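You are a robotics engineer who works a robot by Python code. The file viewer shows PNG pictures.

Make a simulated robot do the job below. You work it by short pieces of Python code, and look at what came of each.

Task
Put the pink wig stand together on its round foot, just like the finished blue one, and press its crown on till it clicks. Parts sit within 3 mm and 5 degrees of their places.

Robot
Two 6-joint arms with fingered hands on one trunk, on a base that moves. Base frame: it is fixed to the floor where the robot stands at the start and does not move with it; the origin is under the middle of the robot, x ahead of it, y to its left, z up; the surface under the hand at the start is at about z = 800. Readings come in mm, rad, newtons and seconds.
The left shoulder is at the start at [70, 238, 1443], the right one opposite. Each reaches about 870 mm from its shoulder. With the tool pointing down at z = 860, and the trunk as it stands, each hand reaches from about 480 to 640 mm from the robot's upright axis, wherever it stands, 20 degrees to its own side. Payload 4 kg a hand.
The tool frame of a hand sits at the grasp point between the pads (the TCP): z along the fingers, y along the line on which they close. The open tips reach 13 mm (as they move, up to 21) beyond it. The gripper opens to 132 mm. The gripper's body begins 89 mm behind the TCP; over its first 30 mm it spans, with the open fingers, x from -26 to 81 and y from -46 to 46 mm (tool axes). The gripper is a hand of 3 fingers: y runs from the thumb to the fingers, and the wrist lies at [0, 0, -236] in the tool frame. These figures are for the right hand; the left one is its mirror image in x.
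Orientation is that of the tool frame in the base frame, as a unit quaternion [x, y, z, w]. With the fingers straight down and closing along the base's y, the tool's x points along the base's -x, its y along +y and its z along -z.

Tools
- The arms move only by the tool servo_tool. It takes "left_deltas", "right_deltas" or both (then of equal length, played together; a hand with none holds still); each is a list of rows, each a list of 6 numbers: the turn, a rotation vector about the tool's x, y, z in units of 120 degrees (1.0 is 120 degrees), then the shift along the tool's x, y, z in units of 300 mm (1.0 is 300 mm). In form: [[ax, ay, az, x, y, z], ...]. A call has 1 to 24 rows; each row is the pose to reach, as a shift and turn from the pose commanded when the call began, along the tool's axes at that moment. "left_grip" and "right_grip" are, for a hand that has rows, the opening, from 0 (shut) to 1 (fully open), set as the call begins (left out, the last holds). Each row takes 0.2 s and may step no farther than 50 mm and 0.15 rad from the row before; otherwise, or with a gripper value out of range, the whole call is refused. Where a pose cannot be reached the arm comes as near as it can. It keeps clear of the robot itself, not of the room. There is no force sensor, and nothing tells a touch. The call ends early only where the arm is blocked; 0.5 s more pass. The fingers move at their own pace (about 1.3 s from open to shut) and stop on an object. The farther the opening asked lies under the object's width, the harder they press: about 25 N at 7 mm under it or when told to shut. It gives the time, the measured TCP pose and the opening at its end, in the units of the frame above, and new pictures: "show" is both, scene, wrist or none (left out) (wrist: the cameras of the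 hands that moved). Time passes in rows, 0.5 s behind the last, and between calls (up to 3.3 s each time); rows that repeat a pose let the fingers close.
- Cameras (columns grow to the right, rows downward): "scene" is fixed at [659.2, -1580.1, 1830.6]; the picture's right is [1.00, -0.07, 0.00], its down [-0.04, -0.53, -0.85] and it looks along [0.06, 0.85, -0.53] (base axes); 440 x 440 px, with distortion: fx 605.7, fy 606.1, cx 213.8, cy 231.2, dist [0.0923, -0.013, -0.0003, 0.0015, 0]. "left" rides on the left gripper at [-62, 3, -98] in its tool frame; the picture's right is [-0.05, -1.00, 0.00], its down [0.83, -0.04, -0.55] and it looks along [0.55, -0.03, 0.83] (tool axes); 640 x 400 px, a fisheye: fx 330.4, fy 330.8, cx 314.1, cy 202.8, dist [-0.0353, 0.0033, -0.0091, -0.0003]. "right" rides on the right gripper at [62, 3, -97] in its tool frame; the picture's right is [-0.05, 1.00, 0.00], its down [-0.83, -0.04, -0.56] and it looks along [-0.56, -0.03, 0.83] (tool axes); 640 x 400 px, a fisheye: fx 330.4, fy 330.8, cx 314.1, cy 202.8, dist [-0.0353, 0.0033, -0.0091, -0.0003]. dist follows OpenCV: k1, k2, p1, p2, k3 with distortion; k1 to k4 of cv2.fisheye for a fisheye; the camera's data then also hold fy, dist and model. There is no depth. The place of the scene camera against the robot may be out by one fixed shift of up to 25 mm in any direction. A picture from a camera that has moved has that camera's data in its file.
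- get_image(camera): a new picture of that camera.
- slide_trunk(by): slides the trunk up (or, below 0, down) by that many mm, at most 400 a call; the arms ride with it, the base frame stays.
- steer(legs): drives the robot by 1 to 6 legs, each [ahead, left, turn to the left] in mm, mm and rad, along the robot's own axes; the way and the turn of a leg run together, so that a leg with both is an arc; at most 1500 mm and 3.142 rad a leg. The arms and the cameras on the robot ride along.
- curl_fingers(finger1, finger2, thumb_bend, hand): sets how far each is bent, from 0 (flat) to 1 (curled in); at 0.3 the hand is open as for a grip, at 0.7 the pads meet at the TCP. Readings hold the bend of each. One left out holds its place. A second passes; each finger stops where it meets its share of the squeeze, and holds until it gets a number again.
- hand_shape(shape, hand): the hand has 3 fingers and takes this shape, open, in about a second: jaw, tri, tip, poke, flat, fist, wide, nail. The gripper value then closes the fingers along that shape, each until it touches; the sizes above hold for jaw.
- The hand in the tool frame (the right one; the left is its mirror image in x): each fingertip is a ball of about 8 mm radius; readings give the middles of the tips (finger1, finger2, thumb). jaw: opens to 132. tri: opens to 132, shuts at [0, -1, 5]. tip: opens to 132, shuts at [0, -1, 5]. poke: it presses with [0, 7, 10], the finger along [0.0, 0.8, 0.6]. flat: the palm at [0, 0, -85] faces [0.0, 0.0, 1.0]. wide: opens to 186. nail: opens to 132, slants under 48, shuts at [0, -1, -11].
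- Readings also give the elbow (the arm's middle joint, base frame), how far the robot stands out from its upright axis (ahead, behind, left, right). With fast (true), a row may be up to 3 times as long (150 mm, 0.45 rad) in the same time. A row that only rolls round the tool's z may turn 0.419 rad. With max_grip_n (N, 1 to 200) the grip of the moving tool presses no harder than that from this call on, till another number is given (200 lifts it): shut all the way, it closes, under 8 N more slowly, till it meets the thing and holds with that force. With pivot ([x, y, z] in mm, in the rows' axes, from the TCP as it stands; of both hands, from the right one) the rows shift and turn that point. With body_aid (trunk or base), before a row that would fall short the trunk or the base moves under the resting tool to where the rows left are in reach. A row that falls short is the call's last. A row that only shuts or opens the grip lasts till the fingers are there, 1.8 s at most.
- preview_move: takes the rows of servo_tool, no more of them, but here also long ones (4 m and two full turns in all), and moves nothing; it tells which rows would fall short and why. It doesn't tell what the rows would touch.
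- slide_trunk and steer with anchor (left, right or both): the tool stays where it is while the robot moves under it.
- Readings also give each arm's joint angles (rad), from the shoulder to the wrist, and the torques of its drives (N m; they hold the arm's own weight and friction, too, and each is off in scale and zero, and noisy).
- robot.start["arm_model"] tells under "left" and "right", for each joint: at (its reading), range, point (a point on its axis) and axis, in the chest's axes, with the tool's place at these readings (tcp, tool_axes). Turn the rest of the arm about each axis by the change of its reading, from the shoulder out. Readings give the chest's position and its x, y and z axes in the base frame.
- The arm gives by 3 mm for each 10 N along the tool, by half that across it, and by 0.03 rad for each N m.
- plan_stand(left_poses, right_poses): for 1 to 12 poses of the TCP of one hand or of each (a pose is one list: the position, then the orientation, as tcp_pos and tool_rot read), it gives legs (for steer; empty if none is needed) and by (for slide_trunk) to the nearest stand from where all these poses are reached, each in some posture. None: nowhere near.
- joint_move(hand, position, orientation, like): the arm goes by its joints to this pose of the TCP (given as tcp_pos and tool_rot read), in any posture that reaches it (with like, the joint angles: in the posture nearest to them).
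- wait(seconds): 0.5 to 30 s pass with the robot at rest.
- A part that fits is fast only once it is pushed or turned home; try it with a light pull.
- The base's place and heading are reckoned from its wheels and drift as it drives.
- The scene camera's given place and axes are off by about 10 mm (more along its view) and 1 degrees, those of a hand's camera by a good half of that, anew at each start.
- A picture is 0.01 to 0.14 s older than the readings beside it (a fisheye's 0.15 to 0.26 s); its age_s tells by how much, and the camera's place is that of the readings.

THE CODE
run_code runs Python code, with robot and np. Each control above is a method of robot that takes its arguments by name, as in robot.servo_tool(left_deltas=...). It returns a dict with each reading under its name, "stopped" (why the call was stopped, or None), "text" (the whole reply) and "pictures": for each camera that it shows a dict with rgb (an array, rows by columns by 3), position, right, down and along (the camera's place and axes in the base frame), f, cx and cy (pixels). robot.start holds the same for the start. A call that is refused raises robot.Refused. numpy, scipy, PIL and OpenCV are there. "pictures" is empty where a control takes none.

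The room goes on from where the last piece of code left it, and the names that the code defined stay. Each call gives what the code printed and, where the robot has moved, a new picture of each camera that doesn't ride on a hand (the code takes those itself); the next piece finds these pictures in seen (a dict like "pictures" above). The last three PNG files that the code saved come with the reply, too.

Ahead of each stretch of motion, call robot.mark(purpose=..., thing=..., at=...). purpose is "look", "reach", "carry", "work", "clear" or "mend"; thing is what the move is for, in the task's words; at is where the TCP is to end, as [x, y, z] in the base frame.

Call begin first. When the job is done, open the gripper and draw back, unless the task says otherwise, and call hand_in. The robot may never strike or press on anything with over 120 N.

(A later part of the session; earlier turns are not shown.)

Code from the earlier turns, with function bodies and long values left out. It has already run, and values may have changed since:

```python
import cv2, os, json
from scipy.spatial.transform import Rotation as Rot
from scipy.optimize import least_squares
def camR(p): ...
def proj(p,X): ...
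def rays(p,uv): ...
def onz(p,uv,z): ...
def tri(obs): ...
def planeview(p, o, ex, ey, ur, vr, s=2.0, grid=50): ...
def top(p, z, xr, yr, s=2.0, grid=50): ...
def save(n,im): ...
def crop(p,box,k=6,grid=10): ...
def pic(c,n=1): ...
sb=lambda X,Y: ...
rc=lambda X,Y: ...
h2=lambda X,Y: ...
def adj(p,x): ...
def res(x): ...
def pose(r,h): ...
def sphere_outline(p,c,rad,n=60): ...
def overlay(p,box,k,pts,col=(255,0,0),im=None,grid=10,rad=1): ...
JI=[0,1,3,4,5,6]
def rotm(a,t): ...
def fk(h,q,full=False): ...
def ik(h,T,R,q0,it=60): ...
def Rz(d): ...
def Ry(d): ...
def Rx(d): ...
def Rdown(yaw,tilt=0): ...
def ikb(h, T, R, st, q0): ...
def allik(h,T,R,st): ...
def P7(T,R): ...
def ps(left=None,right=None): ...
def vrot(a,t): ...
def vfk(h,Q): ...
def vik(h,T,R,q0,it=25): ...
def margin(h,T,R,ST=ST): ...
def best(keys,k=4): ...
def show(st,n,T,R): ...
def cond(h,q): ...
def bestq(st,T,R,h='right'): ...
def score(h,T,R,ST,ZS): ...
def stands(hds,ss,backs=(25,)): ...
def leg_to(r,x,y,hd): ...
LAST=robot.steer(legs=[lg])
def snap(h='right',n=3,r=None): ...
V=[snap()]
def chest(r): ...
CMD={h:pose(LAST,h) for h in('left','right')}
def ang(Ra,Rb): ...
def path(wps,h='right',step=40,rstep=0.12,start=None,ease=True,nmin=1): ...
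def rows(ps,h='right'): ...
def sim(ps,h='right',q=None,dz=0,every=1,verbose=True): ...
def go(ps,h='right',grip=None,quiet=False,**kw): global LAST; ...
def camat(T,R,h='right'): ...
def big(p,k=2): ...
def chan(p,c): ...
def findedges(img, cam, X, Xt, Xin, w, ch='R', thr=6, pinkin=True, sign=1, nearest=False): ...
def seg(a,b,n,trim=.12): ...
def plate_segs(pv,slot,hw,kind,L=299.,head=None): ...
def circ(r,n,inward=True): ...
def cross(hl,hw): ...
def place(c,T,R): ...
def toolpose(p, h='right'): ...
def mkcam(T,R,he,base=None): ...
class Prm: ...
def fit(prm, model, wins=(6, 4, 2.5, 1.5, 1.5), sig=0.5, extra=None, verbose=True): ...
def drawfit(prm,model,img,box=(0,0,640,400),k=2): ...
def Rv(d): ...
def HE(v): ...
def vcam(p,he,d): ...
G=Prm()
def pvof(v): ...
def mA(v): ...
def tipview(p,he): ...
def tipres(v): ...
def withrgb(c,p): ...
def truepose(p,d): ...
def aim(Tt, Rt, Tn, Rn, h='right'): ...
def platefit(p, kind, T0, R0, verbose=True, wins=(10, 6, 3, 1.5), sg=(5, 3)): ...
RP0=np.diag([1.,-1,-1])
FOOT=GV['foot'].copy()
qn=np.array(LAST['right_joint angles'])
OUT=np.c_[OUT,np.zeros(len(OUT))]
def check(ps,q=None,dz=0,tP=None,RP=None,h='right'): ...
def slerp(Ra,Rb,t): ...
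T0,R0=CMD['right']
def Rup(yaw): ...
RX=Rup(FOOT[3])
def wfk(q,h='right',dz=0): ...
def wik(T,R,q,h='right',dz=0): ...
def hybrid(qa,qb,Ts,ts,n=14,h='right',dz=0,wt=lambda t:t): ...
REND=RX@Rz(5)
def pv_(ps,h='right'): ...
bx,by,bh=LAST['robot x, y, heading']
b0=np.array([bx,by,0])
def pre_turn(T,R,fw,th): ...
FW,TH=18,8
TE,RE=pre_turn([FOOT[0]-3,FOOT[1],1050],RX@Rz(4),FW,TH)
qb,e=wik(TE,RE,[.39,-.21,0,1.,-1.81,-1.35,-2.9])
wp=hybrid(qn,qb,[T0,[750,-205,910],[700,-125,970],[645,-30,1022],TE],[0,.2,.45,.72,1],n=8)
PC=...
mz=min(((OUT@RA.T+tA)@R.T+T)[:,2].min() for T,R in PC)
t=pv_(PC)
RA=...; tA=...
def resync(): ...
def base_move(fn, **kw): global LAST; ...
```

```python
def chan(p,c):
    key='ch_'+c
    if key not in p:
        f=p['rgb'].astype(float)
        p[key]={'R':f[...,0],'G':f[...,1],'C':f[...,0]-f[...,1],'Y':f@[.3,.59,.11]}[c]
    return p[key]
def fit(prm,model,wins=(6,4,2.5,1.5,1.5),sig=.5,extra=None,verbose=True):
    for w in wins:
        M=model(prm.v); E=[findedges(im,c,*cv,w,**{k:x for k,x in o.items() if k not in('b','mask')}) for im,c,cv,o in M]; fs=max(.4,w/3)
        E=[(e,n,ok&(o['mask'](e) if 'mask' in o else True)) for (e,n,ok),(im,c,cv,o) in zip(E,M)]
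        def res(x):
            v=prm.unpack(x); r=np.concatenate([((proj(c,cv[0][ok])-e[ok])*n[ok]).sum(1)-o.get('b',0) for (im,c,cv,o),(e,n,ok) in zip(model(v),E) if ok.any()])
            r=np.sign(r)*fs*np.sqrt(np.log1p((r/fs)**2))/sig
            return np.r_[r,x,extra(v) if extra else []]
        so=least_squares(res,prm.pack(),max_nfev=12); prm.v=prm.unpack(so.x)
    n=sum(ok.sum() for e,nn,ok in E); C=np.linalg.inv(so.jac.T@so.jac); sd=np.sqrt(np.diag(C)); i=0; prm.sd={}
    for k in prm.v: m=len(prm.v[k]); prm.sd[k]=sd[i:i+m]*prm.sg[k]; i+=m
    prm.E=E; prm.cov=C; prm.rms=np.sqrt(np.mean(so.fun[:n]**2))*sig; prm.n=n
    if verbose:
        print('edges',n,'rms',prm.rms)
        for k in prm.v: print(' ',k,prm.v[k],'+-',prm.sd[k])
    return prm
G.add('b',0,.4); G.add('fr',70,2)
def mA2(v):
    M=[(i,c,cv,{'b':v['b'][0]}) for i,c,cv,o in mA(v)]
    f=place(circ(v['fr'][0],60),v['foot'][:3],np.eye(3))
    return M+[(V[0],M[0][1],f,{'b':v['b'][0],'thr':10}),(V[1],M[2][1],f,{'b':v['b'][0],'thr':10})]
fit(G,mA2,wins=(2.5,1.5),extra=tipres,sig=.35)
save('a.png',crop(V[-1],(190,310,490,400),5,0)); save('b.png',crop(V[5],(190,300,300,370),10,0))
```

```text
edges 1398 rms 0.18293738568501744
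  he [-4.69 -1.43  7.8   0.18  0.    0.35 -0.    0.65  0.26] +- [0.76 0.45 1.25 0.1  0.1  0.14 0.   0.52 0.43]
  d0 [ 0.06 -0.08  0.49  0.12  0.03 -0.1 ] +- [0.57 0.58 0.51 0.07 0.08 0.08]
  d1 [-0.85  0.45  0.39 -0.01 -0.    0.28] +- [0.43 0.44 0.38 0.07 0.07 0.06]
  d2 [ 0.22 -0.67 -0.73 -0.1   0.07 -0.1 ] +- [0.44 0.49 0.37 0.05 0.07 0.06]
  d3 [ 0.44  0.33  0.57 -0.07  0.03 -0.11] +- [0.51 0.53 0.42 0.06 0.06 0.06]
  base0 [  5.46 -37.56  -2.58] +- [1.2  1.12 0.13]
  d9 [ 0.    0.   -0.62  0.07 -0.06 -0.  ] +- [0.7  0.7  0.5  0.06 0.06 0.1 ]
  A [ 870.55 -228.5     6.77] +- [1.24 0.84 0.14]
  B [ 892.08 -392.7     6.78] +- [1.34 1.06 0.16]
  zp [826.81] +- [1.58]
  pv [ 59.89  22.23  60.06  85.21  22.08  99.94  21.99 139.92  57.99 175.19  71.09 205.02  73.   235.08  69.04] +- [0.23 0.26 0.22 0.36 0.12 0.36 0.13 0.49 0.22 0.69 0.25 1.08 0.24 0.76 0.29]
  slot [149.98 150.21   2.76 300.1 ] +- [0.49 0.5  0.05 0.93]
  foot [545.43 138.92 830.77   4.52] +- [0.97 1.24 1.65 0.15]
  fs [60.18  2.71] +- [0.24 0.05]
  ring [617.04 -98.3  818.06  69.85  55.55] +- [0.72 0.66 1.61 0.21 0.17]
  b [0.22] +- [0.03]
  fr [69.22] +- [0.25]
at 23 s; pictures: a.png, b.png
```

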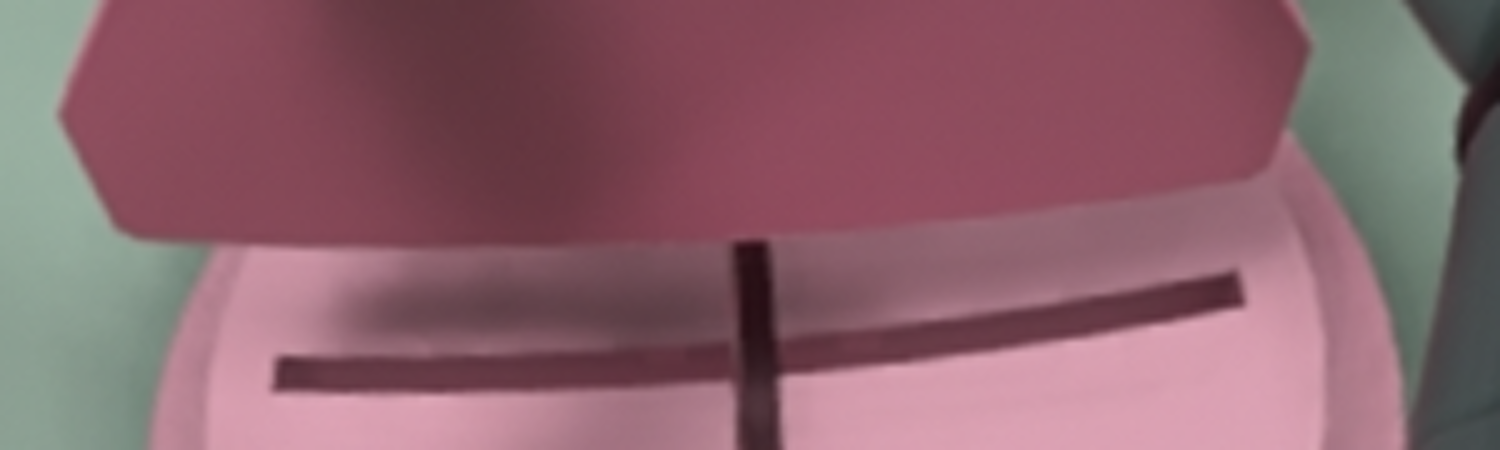

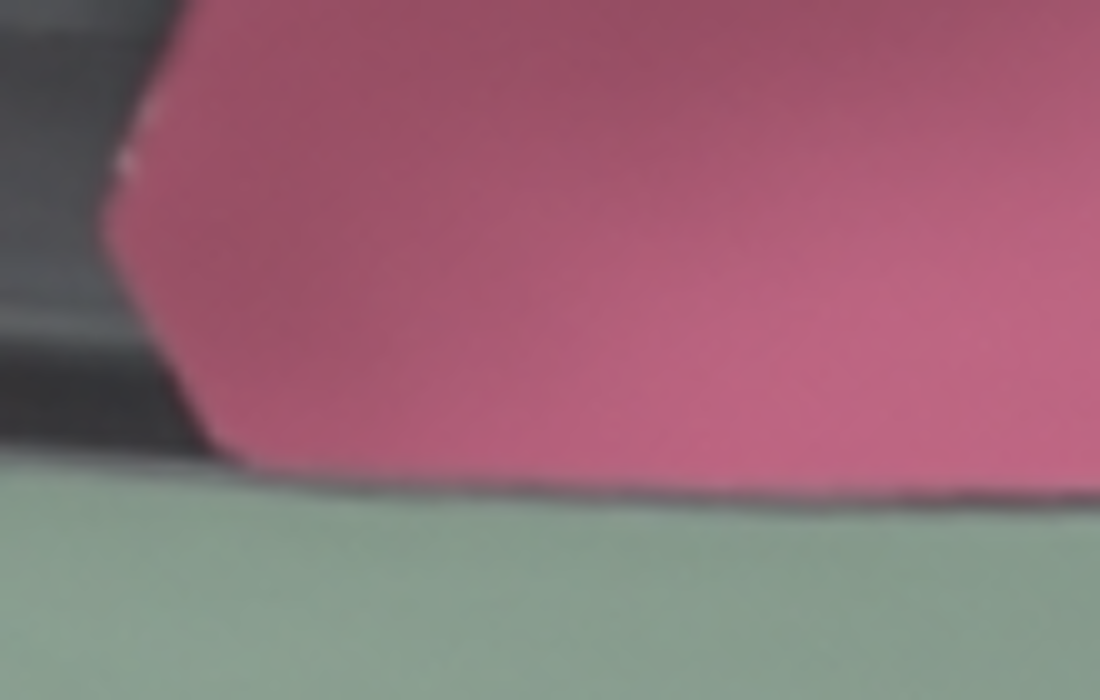

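```python
HEr=HE(G.v); GV={k:x.copy() for k,x in G.v.items()}
PV=np.array([[0,60],[22,60],[85,22],[100,22],[140,58],[175,71],[205,73],[235,69.]])
def mkcurve(S):
    X=[];T=[];I=[]
    for a,b,n,d in S:
        x=seg(a,b,n,trim=.06); X.append(x); T.append(x+.1*(np.array(b,float)-a)/np.linalg.norm(np.array(b,float)-a)); I.append(x+.1*np.array(d))
    return [np.c_[np.vstack(v),np.zeros(len(np.vstack(v)))] for v in(X,T,I)]
def held_curve(kind,smin=0):
    S=[]
    for sg in(1,-1):
        if smin<15: S.append(([max(3,smin),sg*60],[21,sg*60],10,[0,-sg]))
        if smin==0: S.append(([0,sg*5],[0,sg*57],25,[1,0]))
        S+=[([113,sg*33.7],[140,sg*58],20,[0,-sg]),([140,sg*58],[175,sg*71],20,[0,-sg])]
    S.append(([87,-22],[99,-22],8,[0,1]))
    return mkcurve(S)
CAM0=mkcam(np.zeros(3),np.eye(3),HEr)
def cross2(hl,hw,n=22):
    X=[];T=[];I=[]
    for k in range(4):
        R=Rz(90*k)
        for sg in(1,-1):
            x=seg([5,sg*hw,0],[hl-2,sg*hw,0],n,0); X.append(x@R.T); T.append((x+[.1,0,0])@R.T); I.append((x+[0,.1*sg,0])@R.T)
        x=seg([hl,-1.2,0],[hl,1.2,0],4,0); X.append(x@R.T); T.append((x+[0,.1,0])@R.T); I.append((x+[.1,0,0])@R.T)
    return [np.vstack(v) for v in(X,T,I)]
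def inpoly(poly,e,m=0):
    pl=poly.astype(np.float32).reshape(-1,1,2); return np.array([cv2.pointPolygonTest(pl,(float(a),float(b)),True)>-m for a,b in e])
def plate_poly(c,t,R,smin=0):
    o=np.array([[smin,60],[22,60],[85,22],[100,22],[140,58],[175,71]]); o=np.vstack([o,(o*[1,-1])[::-1]]); o=np.vstack([seg(a,b,8,0) for a,b in zip(o,np.roll(o,-1,0))])
    return proj(c,np.c_[o,np.zeros(len(o))]@R.T+t)
def joint(p,kind,tP,RP,foot,wins=(6,3,1.5,1.2),zsg=3,fsg=8,hl=60.25,smin=0,verbose=True,fixfoot=False):
    T,R=toolpose(p); H=Prm(); H.add('t',tP,3); H.add('r',[0,0,0],2); H.add('foot',foot,[fsg,fsg,zsg,2]); H.add('d',[0,0],.15); H.add('bp',-.15,.1); H.add('bf',.2,.1); H.add('fr',69.2,1)
    hc=held_curve(kind,smin); cr=cross2(hl,2.75)
    def m(v):
        Rw=Rv([*v['d'],0])@R; c=mkcam(T,Rw,HEr); Rp=Rv(v['r'])@RP; out=lambda e:~inpoly(plate_poly(CAM0,v['t'],Rp,smin),e,2.0)
        return [(p,CAM0,place(hc,v['t'],Rp),dict(ch='G',sign=-1,b=v['bp'][0],thr=5)),
                (p,c,place(cr,v['foot'][:3],Rz(v['foot'][3])),dict(b=v['bf'][0],mask=out,thr=8)),
                (p,c,place(circ(v['fr'][0],150),v['foot'][:3],np.eye(3)),dict(mask=out,thr=3))]
    fit(H,m,wins=wins,sig=.25,verbose=verbose); v=H.v; Rw=Rv([*v['d'],0])@R; Rp=Rv(v['r'])@RP
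    o=dict(t=v['t'],R=Rp,foot=v['foot'],T=T,Rw=Rw,H=H,m=m,p=p); return o
def report(o,k=0):
    # plate's mid-plane in the foot's frame (k quarter turns)
    Rf=Rz(o['foot'][3]+90*k); W=lambda s,w:Rf.T@(o['T']+o['Rw']@(o['t']+o['R']@[s,w,-2.5])-o['foot'][:3])
    Rerr=np.degrees(Rot.from_matrix(Rf.T@o['Rw']@o['R']@(Rup(0)@RP0).T).as_rotvec())
    print('base mid',W(0,0),'corner+',W(0,60),'corner-',W(0,-60),'top',W(300,0),'rot',Rerr,'rms %.2f'%o['H'].rms)
o=joint(V[-1],'A',tA,RA,FOOT,wins=(14,10,6,3,1.5,1.2)); report(o); save('a.png',drawfit(o['H'],o['m'],V[-1]))
```

```text
edges 239 rms 0.1852967447499906
  t [-91.32  -0.59  -6.33] +- [0.07 0.04 0.08]
  r [-0.08  0.56 -0.03] +- [0.04 0.03 0.02]
  foot [543.45 137.4  826.04   4.21] +- [0.35 0.28 0.2  0.06]
  d [0.13 0.03] +- [0.11 0.15]
  bp [-0.05] +- [0.09]
  bf [0.12] +- [0.03]
  fr [75.29] +- [0.12]
base mid [-1.17  3.72 38.42] corner+ [-1.45 63.59 42.27] corner- [ -0.9  -56.16  34.57] top [ 18.36 -15.39 337.17] rot [3.67 3.72 0.38] rms 0.19
at 23 s; pictures: a.png
```

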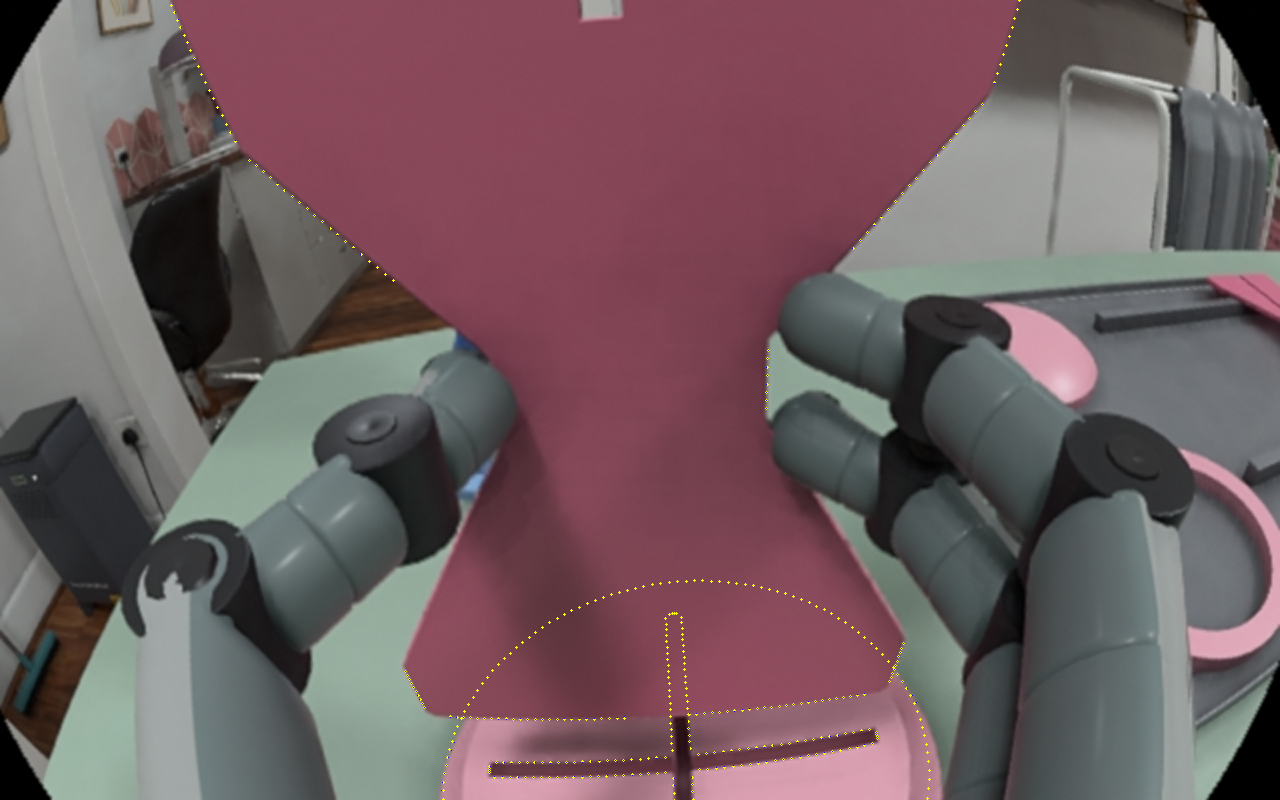

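```python
def joint(p,kind,tP,RP,foot,wins=(6,3,1.5,1.2),zsg=3,fsg=8,hl=60.25,smin=0,verbose=True,rim=False):
    T,R=toolpose(p); H=Prm(); H.add('t',tP,3); H.add('r',[0,0,0],2); H.add('foot',foot,[fsg,fsg,zsg,2]); H.add('d',[0,0],.15); H.add('bp',-.1,.1); H.add('bf',.15,.1); H.add('fr',69.2,.3)
    hc=held_curve(kind,smin); cr=cross2(hl,2.75); use=[False]
    def m(v):
        Rw=Rv([*v['d'],0])@R; c=mkcam(T,Rw,HEr); Rp=Rv(v['r'])@RP; out=lambda e:~inpoly(plate_poly(CAM0,v['t'],Rp,smin),e,2.0)
        M=[(p,CAM0,place(hc,v['t'],Rp),dict(ch='G',sign=-1,b=v['bp'][0],thr=5)),
                (p,c,place(cr,v['foot'][:3],Rz(v['foot'][3])),dict(b=v['bf'][0],mask=out,thr=8))]
        if use[0]: M.append((p,c,place(circ(v['fr'][0],150),v['foot'][:3],np.eye(3)),dict(mask=out,thr=3)))
        return M
    fit(H,m,wins=wins,sig=.25,verbose=verbose and not rim)
    if rim: use[0]=True; fit(H,m,wins=(2,1.2),sig=.25,verbose=verbose)
    v=H.v; Rw=Rv([*v['d'],0])@R; Rp=Rv(v['r'])@RP
    return dict(t=v['t'],R=Rp,foot=v['foot'],T=T,Rw=Rw,H=H,m=m,p=p)
o=joint(V[-1],'A',o['t'],o['R'],[542,137,830,4.2],wins=(8,6,3,1.5,1.2),zsg=6); report(o)
o2=joint(V[-1],'A',o['t'],o['R'],o['foot'],zsg=6,rim=True); report(o2)
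save('a.png',drawfit(o2['H'],o2['m'],V[-1],(190,300,490,400),5)); print(o['T'],LAST['right_tcp_pos'])
```

```text
edges 226 rms 0.1550554015389252
  t [-91.36  -0.59  -6.28] +- [0.07 0.04 0.08]
  r [-0.   -0.01  0.  ] +- [0.04 0.03 0.02]
  foot [543.52 137.22 825.9    4.25] +- [0.35 0.31 0.2  0.07]
  d [0.05 0.02] +- [0.13 0.15]
  bp [0.01] +- [0.09]
  bf [0.11] +- [0.03]
  fr [69.2] +- [0.3]
base mid [-1.18  3.77 38.52] corner+ [-1.41 63.65 42.28] corner- [ -0.94 -56.11  34.76] top [ 18.44 -14.91 337.29] rot [3.58 3.74 0.34] rms 0.16
edges 248 rms 0.16603128922236188
  t [-91.36  -0.59  -6.28] +- [0.07 0.04 0.08]
  r [ 0.  0. -0.] +- [0.04 0.03 0.02]
  foot [543.59 137.75 825.88   4.13] +- [0.35 0.28 0.23 0.06]
  d [0.31 0.  ] +- [0.11 0.15]
  bp [0.01] +- [0.09]
  bf [0.11] +- [0.03]
  fr [69.12] +- [0.09]
base mid [-1.23  3.67 38.57] corner+ [-1.59 63.53 42.61] corner- [ -0.86 -56.19  34.53] top [ 18.22 -16.35 337.27] rot [3.84 3.7  0.47] rms 0.17
[546.31 133.59 955.63] [545.7, 133.3, 955.5]
at 23 s; pictures: a.png
```

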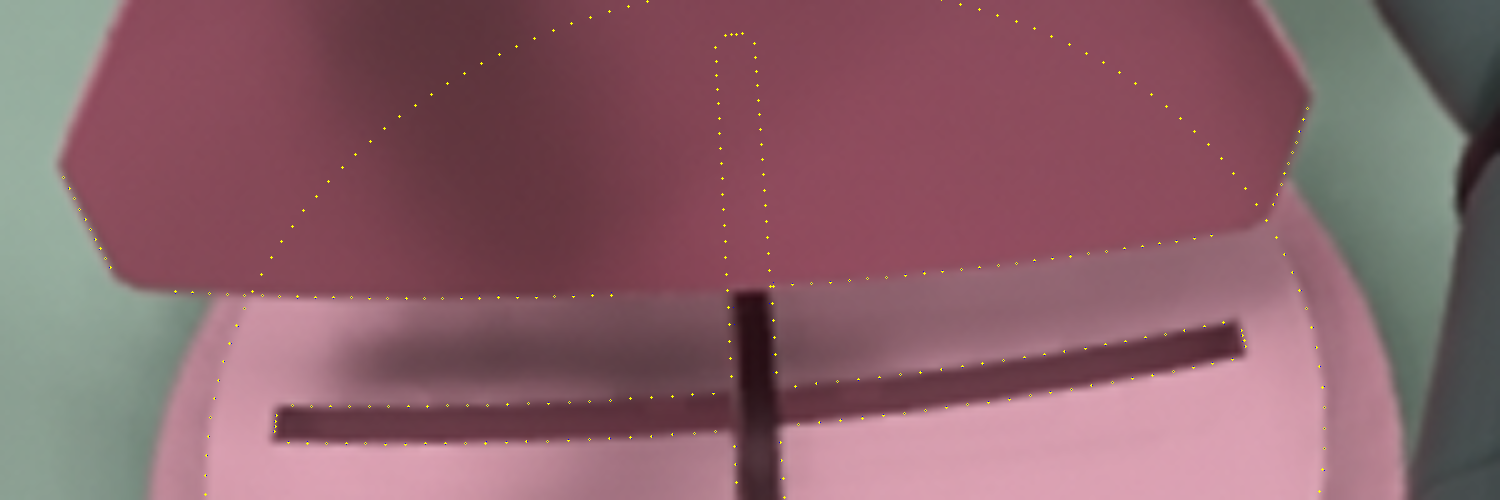

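```python
def want(o,base,rot,k=0):
    # tool pose that puts the plate's base middle at 'base' with small turns 'rot' (deg), in the foot's frame
    Rf=Rz(o['foot'][3]+90*k); Rpw=Rf@Rv(rot)@Rup(0)@RP0; Rt=Rpw@o['R'].T
    Tt=o['foot'][:3]+Rf@np.array(base,float)-Rt@(o['t']+o['R']@[0,0,-2.5])
    return aim(Tt,Rt,o['T'],o['Rw'])
tgt=want(o,[0,0,11],[1.5,0,0]); print(tgt[0],wik(*tgt,LAST['right_joint angles']))
low=want(o,[0,0,-23],[0,0,0]); print(low[0],wik(*low,LAST['right_joint angles'])); print(pv_([tgt,low]))
go(path([tgt],step=12)); V.append(snap())
o=joint(V[-1],'A',o['t'],o['R'],o['foot']); report(o); save('a.png',drawfit(o['H'],o['m'],V[-1],(190,300,490,400),5))
```

```text
[540.49 133.55 928.94] (array([ 0.29, -0.08,  0.  ,  0.92, -1.76, -1.46, -2.74]), np.float64(0.000559869519466951))
[540.31 135.94 895.03] (array([ 0.4 , -0.07,  0.  ,  0.64, -1.77, -1.49, -2.59]), np.float64(0.04652437497163186))
every row is in reach
t 24.0 stopped None {"right joints allow a turn about the tool's z of": [5.76, -0.175]} tcp [540.1 134.  928.4] err [-0.39  0.45 -0.54] rot [ 0.31 -0.03 -0.47] gap 43.0 chestz 1348.1
edges 151 rms 0.17667368788987067
  t [-91.47  -0.51  -5.76] +- [0.07 0.05 0.1 ]
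  r [ 0.09  0.3  -0.02] +- [0.06 0.04 0.02]
  foot [543.22 137.86 825.91   4.12] +- [0.29 0.19 0.16 0.07]
  d [0.08 0.02] +- [0.1  0.15]
  bp [-0.03] +- [0.09]
  bf [0.23] +- [0.05]
  fr [69.2] +- [0.3]
base mid [ 0.1   0.07 10.87] corner+ [-0.02 60.04 12.44] corner- [  0.21 -59.91   9.3 ] top [ -1.39  -7.8  310.76] rot [ 1.5  -0.29  0.11] rms 0.18
at 24 s; pictures: scene, a.png
```

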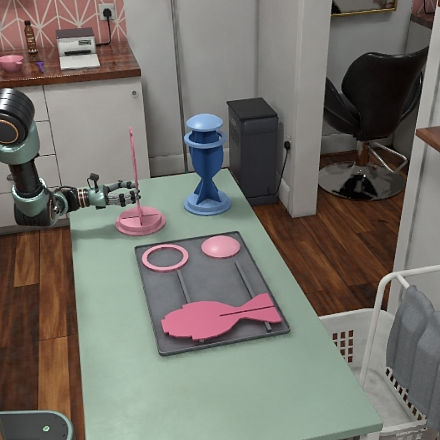

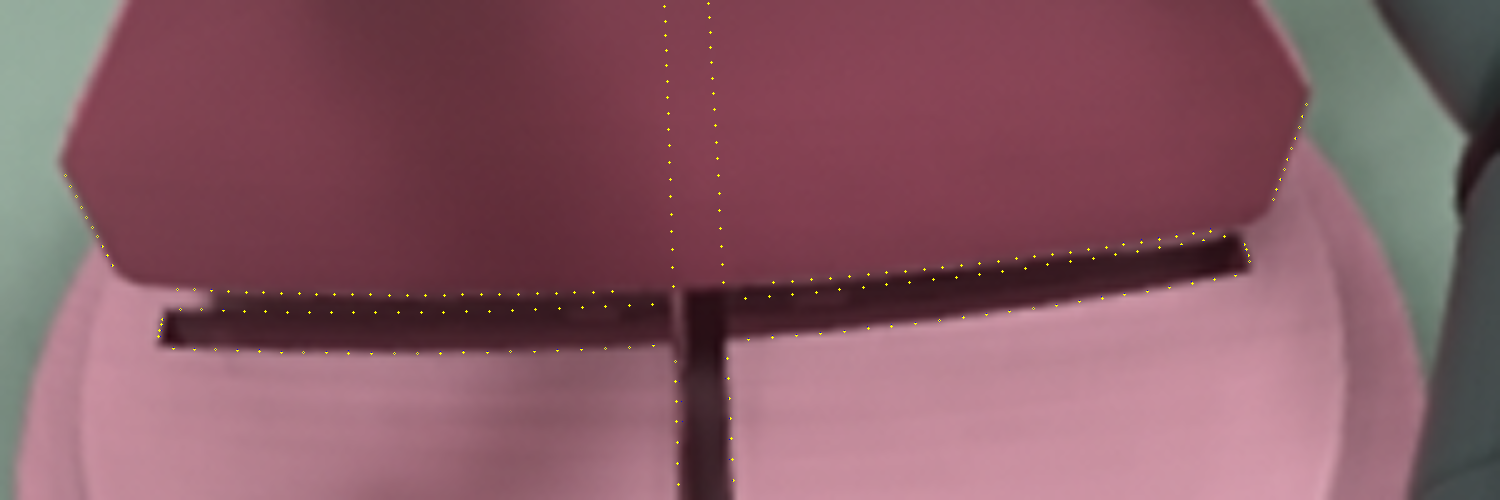

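```python
def chan(p,c):
    key='ch_'+c
    if key not in p:
        f=p['rgb'].astype(float)
        p[key]={'R':f[...,0],'G':f[...,1],'C':f[...,0]-f[...,1],'Y':f@[.3,.59,.11]}[c]
    return p[key]
def joint(p,kind,tP,RP,foot,wins=(6,3,1.5,1.2),zsg=3,fsg=8,hl=60.25,smin=0,verbose=True,rim=False,psg=(3,2)):
    T,R=toolpose(p); H=Prm(); H.add('t',tP,psg[0]); H.add('r',[0,0,0],psg[1]); H.add('foot',foot,[fsg,fsg,zsg,2]); H.add('d',[0,0],.15); H.add('bf',.15,.05); H.add('fr',69.15,.15)
    hc=held_curve(kind,smin); cr=cross2(hl,2.75); use=[False]
    def m(v):
        Rw=Rv([*v['d'],0])@R; c=mkcam(T,Rw,HEr); Rp=Rv(v['r'])@RP; out=lambda e:~inpoly(plate_poly(CAM0,v['t'],Rp,smin),e,3.0)
        M=[(p,CAM0,place(hc,v['t'],Rp),dict(ch='Y',sign=0,thr=4)),
                (p,c,place(cr,v['foot'][:3],Rz(v['foot'][3])),dict(b=v['bf'][0],mask=out,thr=10))]
        if use[0]: M.append((p,c,place(circ(v['fr'][0],150),v['foot'][:3],np.eye(3)),dict(mask=out,thr=2.5)))
        return M
    fit(H,m,wins=wins,sig=.25,verbose=verbose and not rim)
    if rim: use[0]=True; fit(H,m,wins=(2,1.2),sig=.25,verbose=verbose)
    v=H.v; Rw=Rv([*v['d'],0])@R; Rp=Rv(v['r'])@RP
    return dict(t=v['t'],R=Rp,foot=v['foot'],T=T,Rw=Rw,H=H,m=m,p=p)
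oa=joint(V[-2],'A',o2['t'],o2['R'],o2['foot'],wins=(2,1.2),rim=True); report(oa)
ob=joint(V[-1],'A',oa['t'],oa['R'],o['foot'],wins=(2,1.2),rim=True); report(ob)
save('a.png',drawfit(ob['H'],ob['m'],V[-1],(190,300,490,400),5))
d=V[-1]['rgb'].astype(int)-V[-2]['rgb']; save('b.png',cv2.resize(np.clip(128+3*d,0,255).astype(np.uint8),None,fx=2,fy=2))
```

```text
edges 263 rms 0.2191207114728059
  t [-91.69  -0.5   -6.13] +- [0.06 0.04 0.04]
  r [ 0.05 -0.13 -0.03] +- [0.04 0.02 0.02]
  foot [543.54 137.72 825.9    4.13] +- [0.35 0.28 0.2  0.06]
  d [0.3  0.02] +- [0.11 0.15]
  bf [0.12] +- [0.03]
  fr [69.12] +- [0.08]
base mid [-1.06  3.61 38.2 ] corner+ [-1.47 63.48 42.2 ] corner- [ -0.64 -56.25  34.2 ] top [ 19.16 -16.19 336.86] rot [3.81 3.85 0.53] rms 0.22
edges 221 rms 0.24250659967318347
  t [-91.72  -0.57  -6.05] +- [0.06 0.04 0.04]
  r [-0.13  0.19 -0.02] +- [0.05 0.02 0.02]
  foot [543.41 138.25 825.71   3.94] +- [0.3  0.19 0.2  0.07]
  d [ 0.38 -0.  ] +- [0.09 0.15]
  bf [0.19] +- [0.04]
  fr [69.09] +- [0.09]
base mid [-0.32  0.22 10.82] corner+ [-0.45 60.19 12.68] corner- [ -0.19 -59.75   8.95] top [ -0.67  -9.09 310.67] rot [ 1.78 -0.07  0.12] rms 0.24
at 24 s; pictures: a.png, b.png
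```

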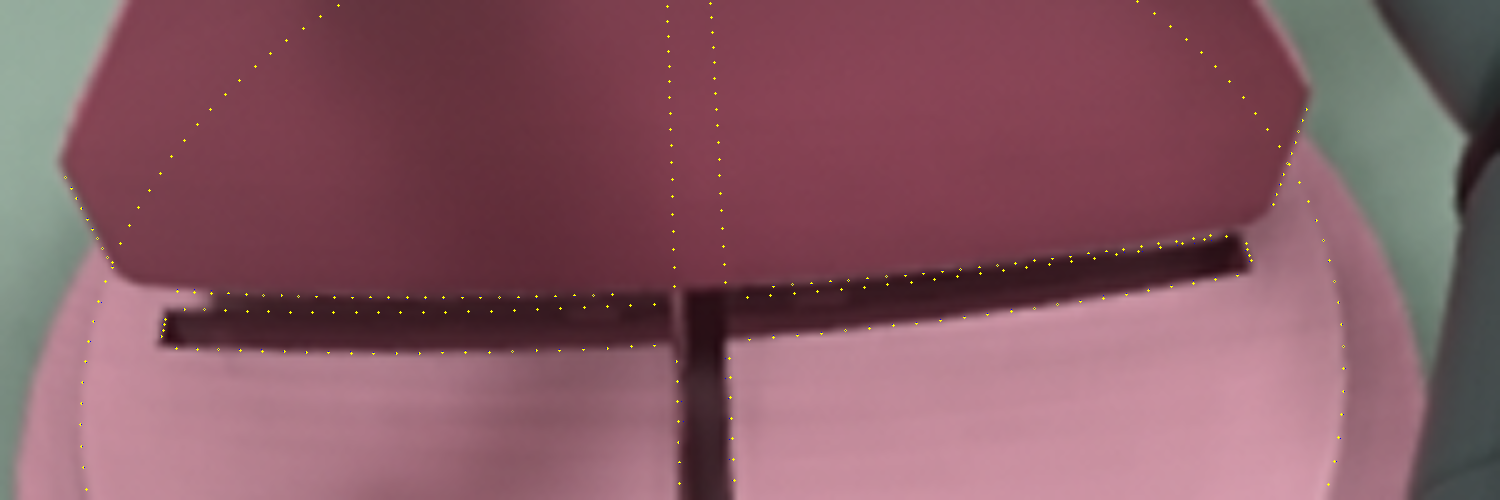

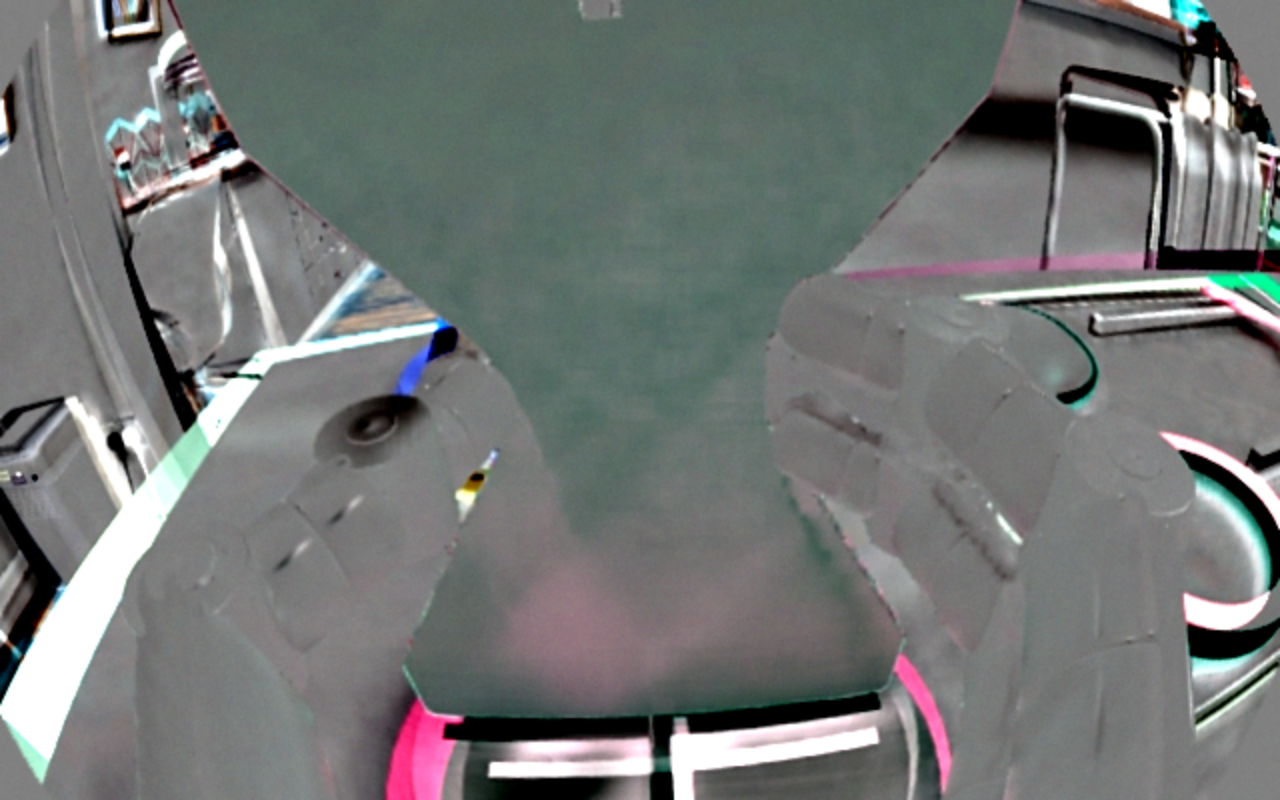

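```python
def chan(p,c):
    key='ch_'+c
    if key not in p:
        f=p['rgb'].astype(float); l=255*(f/255)**2.2
        p[key]={'R':f[...,0],'G':f[...,1],'C':f[...,0]-f[...,1],'Y':f@[.3,.59,.11],'L':l@[.3,.59,.11],'LR':l[...,0]}[c]
    return p[key]
def joint(p,kind,tP,RP,foot,wins=(6,3,1.5,1.2),zsg=3,fsg=8,hl=60.25,smin=0,verbose=True,rim=False,psg=(3,2),pmask=None):
    T,R=toolpose(p); H=Prm(); H.add('t',tP,psg[0]); H.add('r',[0,0,0],psg[1]); H.add('foot',foot,[fsg,fsg,zsg,2]); H.add('d',[0,0],.15); H.add('bf',0,.1); H.add('fr',69.15,.15)
    hc=held_curve(kind,smin); cr=cross2(hl,2.75); use=[False]
    def m(v):
        Rw=Rv([*v['d'],0])@R; c=mkcam(T,Rw,HEr); Rp=Rv(v['r'])@RP; out=lambda e:~inpoly(plate_poly(CAM0,v['t'],Rp,smin),e,3.0)
        M=[(p,CAM0,place(hc,v['t'],Rp),dict(ch='L',sign=0,thr=2,**({'mask':pmask} if pmask else {}))),
                (p,c,place(cr,v['foot'][:3],Rz(v['foot'][3])),dict(ch='L',b=v['bf'][0],mask=out,thr=8))]
        if use[0]: M.append((p,c,place(circ(v['fr'][0],150),v['foot'][:3],np.eye(3)),dict(ch='L',mask=out,thr=2.5)))
        return M
    fit(H,m,wins=wins,sig=.25,verbose=verbose and not rim)
    if rim: use[0]=True; fit(H,m,wins=(2,1.2),sig=.25,verbose=verbose)
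    v=H.v; Rw=Rv([*v['d'],0])@R; Rp=Rv(v['r'])@RP
    return dict(t=v['t'],R=Rp,foot=v['foot'],T=T,Rw=Rw,H=H,m=m,p=p)
oa=joint(V[-2],'A',o2['t'],o2['R'],o2['foot'],wins=(2,1.2),rim=True); report(oa)
ob=joint(V[-1],'A',oa['t'],oa['R'],o['foot'],wins=(2,1.2),rim=True,pmask=lambda e:~((e[:,0]>360)&(e[:,0]<441)&(e[:,1]>343))); report(ob)
for oo in(oa,ob):
    (im,c,cv,_),(e,n,ok)=oo['m'](oo['H'].v)[0],oo['H'].E[0]; r=((proj(c,cv[0])-e)*n).sum(1)
    i=0; s=''
    for m_ in [10,25,20,20,10,25,20,20,8]: k=ok[i:i+m_]; s+=' %d:%.2f'%(k.sum(),np.median(r[i:i+m_][k]) if k.any() else 0); i+=m_
    print(s)
```

```text
edges 261 rms 0.23644151888826226
  t [-91.99  -0.22  -6.  ] +- [0.07 0.05 0.05]
  r [ 0.07 -0.2  -0.11] +- [0.04 0.02 0.02]
  foot [543.48 137.55 826.     4.16] +- [0.35 0.28 0.21 0.06]
  d [0.25 0.01] +- [0.11 0.15]
  bf [-0.08] +- [0.03]
  fr [69.05] +- [0.08]
base mid [-0.85  3.43 37.78] corner+ [-1.25 63.31 41.63] corner- [ -0.45 -56.44  33.92] top [ 19.7  -15.67 336.46] rot [3.67 3.91 0.51] rms 0.24
edges 207 rms 0.24426948970399098
  t [-91.71  -0.46  -5.97] +- [0.06 0.05 0.04]
  r [0.03 0.31 0.08] +- [0.06 0.02 0.02]
  foot [543.32 138.4  825.72   3.88] +- [0.3  0.17 0.19 0.06]
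  d [0.45 0.01] +- [0.09 0.15]
  bf [-0.01] +- [0.06]
  fr [69.06] +- [0.09]
base mid [-0.19  0.07 10.82] corner+ [-0.55 60.04 12.76] corner- [  0.18 -59.9    8.88] top [ -0.79  -9.62 310.66] rot [ 1.85 -0.12  0.35] rms 0.24
 10:1.15 25:-0.09 14:0.10 18:-0.16 10:0.08 25:0.02 20:0.05 9:-0.21 8:0.19
 10:0.15 25:-0.14 17:0.06 18:-0.39 10:0.03 5:0.08 19:0.01 7:-0.72 8:0.27
at 24 s; pictures: none, as the robot has not moved
```

```python
def z_(oo,box,k): return drawfit(oo['H'],oo['m'],oo['p'],box,k)
save('a.png',np.vstack([np.hstack([z_(oo,(195,318,255,378),11),z_(oo,(405,305,465,365),11)]) for oo in(oa,ob)]))
save('b.png',np.vstack([np.hstack([z_(oo,(80,0,200,120),5),z_(oo,(410,0,530,120),5)]) for oo in(oa,ob)]))
```

```text
at 24 s; pictures: a.png, b.png
```

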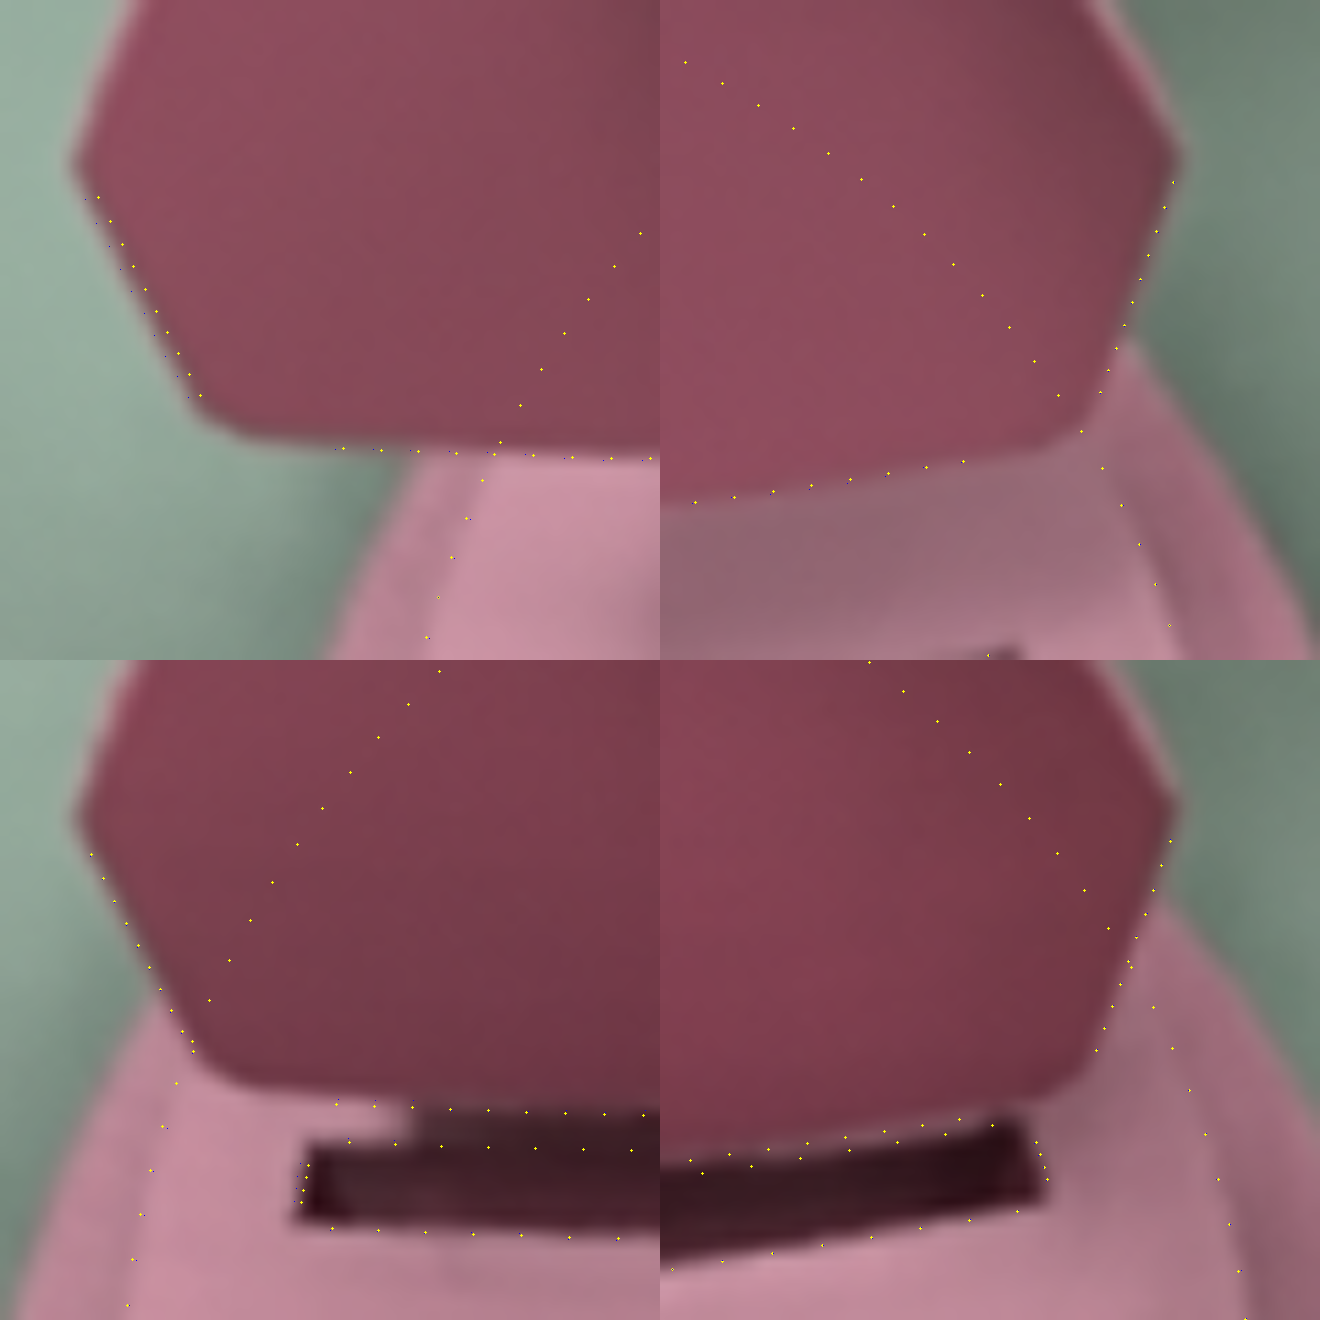

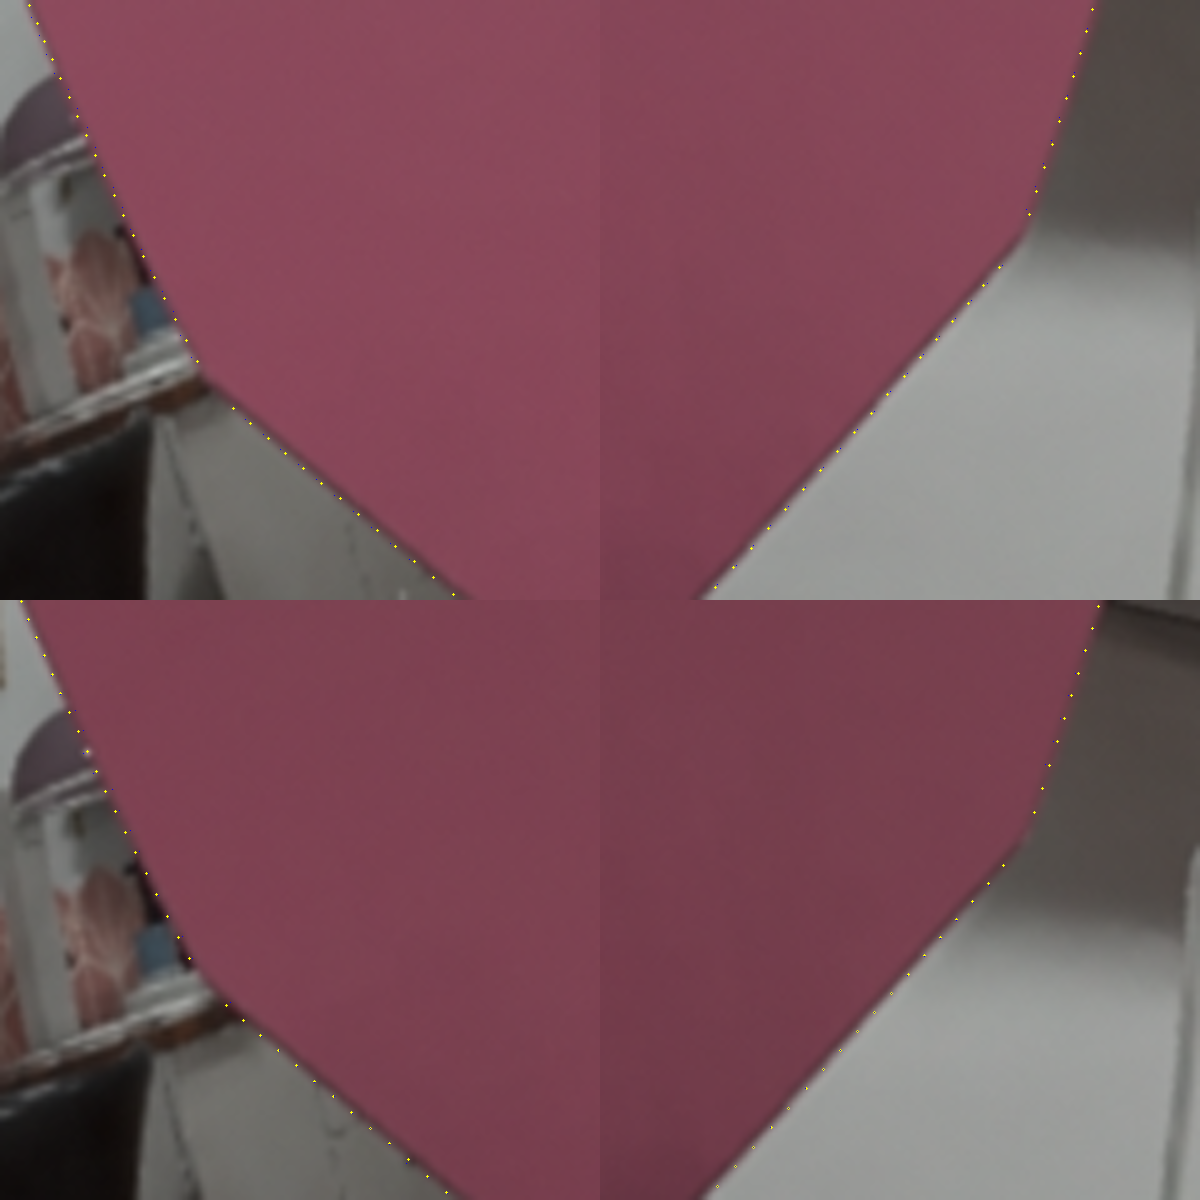

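```python
o=ob
def nudge(d,rot=(0,0,0),piv=None,yaw=None,h='right'):
    # shift and turn in the foot's frame, about a world point
    Rf=Rz(o['foot'][3] if yaw is None else yaw); T,R=CMD[h]; M=Rf@Rv(rot)@Rf.T; piv=T if piv is None else piv
    return piv+M@(T-piv)+Rf@np.array(d,float),M@R
def basept(o): return o['T']+o['Rw']@(o['t']+o['R']@[0,0,-2.5])
go(path([nudge([0.05,0,-7.8],[-.3,0,-.15],basept(o))],step=4)); V.append(snap())
o=joint(V[-1],'A',o['t'],o['R'],o['foot'],wins=(3,2,1.2),rim=False); report(o)
save('a.png',drawfit(o['H'],o['m'],V[-1],(190,300,490,400),5)); save('b.png',np.hstack([z_(o,(195,325,255,385),11),z_(o,(405,315,465,375),11)]))
```

```text
t 25.0 stopped None {"right joints allow a turn about the tool's z of": [5.585, -0.175]} tcp [541.8 130.8 920.5] err [ 1.31 -3.24 -0.67] rot [ 0.6   0.07 -0.32] gap 43.1 chestz 1348.1
edges 120 rms 0.28478831289910417
  t [-91.89  -0.44  -6.55] +- [0.06 0.05 0.06]
  r [-1.13 -0.25 -0.44] +- [0.06 0.03 0.02]
  foot [543.52 138.42 825.74   4.46] +- [1.98 7.98 2.92 0.23]
  d [0. 0.] +- [0.15 0.15]
  bf [-0.] +- [0.1]
  fr [69.15] +- [0.15]
base mid [-0.9  -2.91  2.63] corner+ [ 0.54 57.06  3.61] corner- [ -2.33 -62.89   1.64] top [  0.46  -7.88 302.58] rot [ 0.95  0.27 -1.37] rms 0.28
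at 25 s; pictures: scene, a.png, b.png
```

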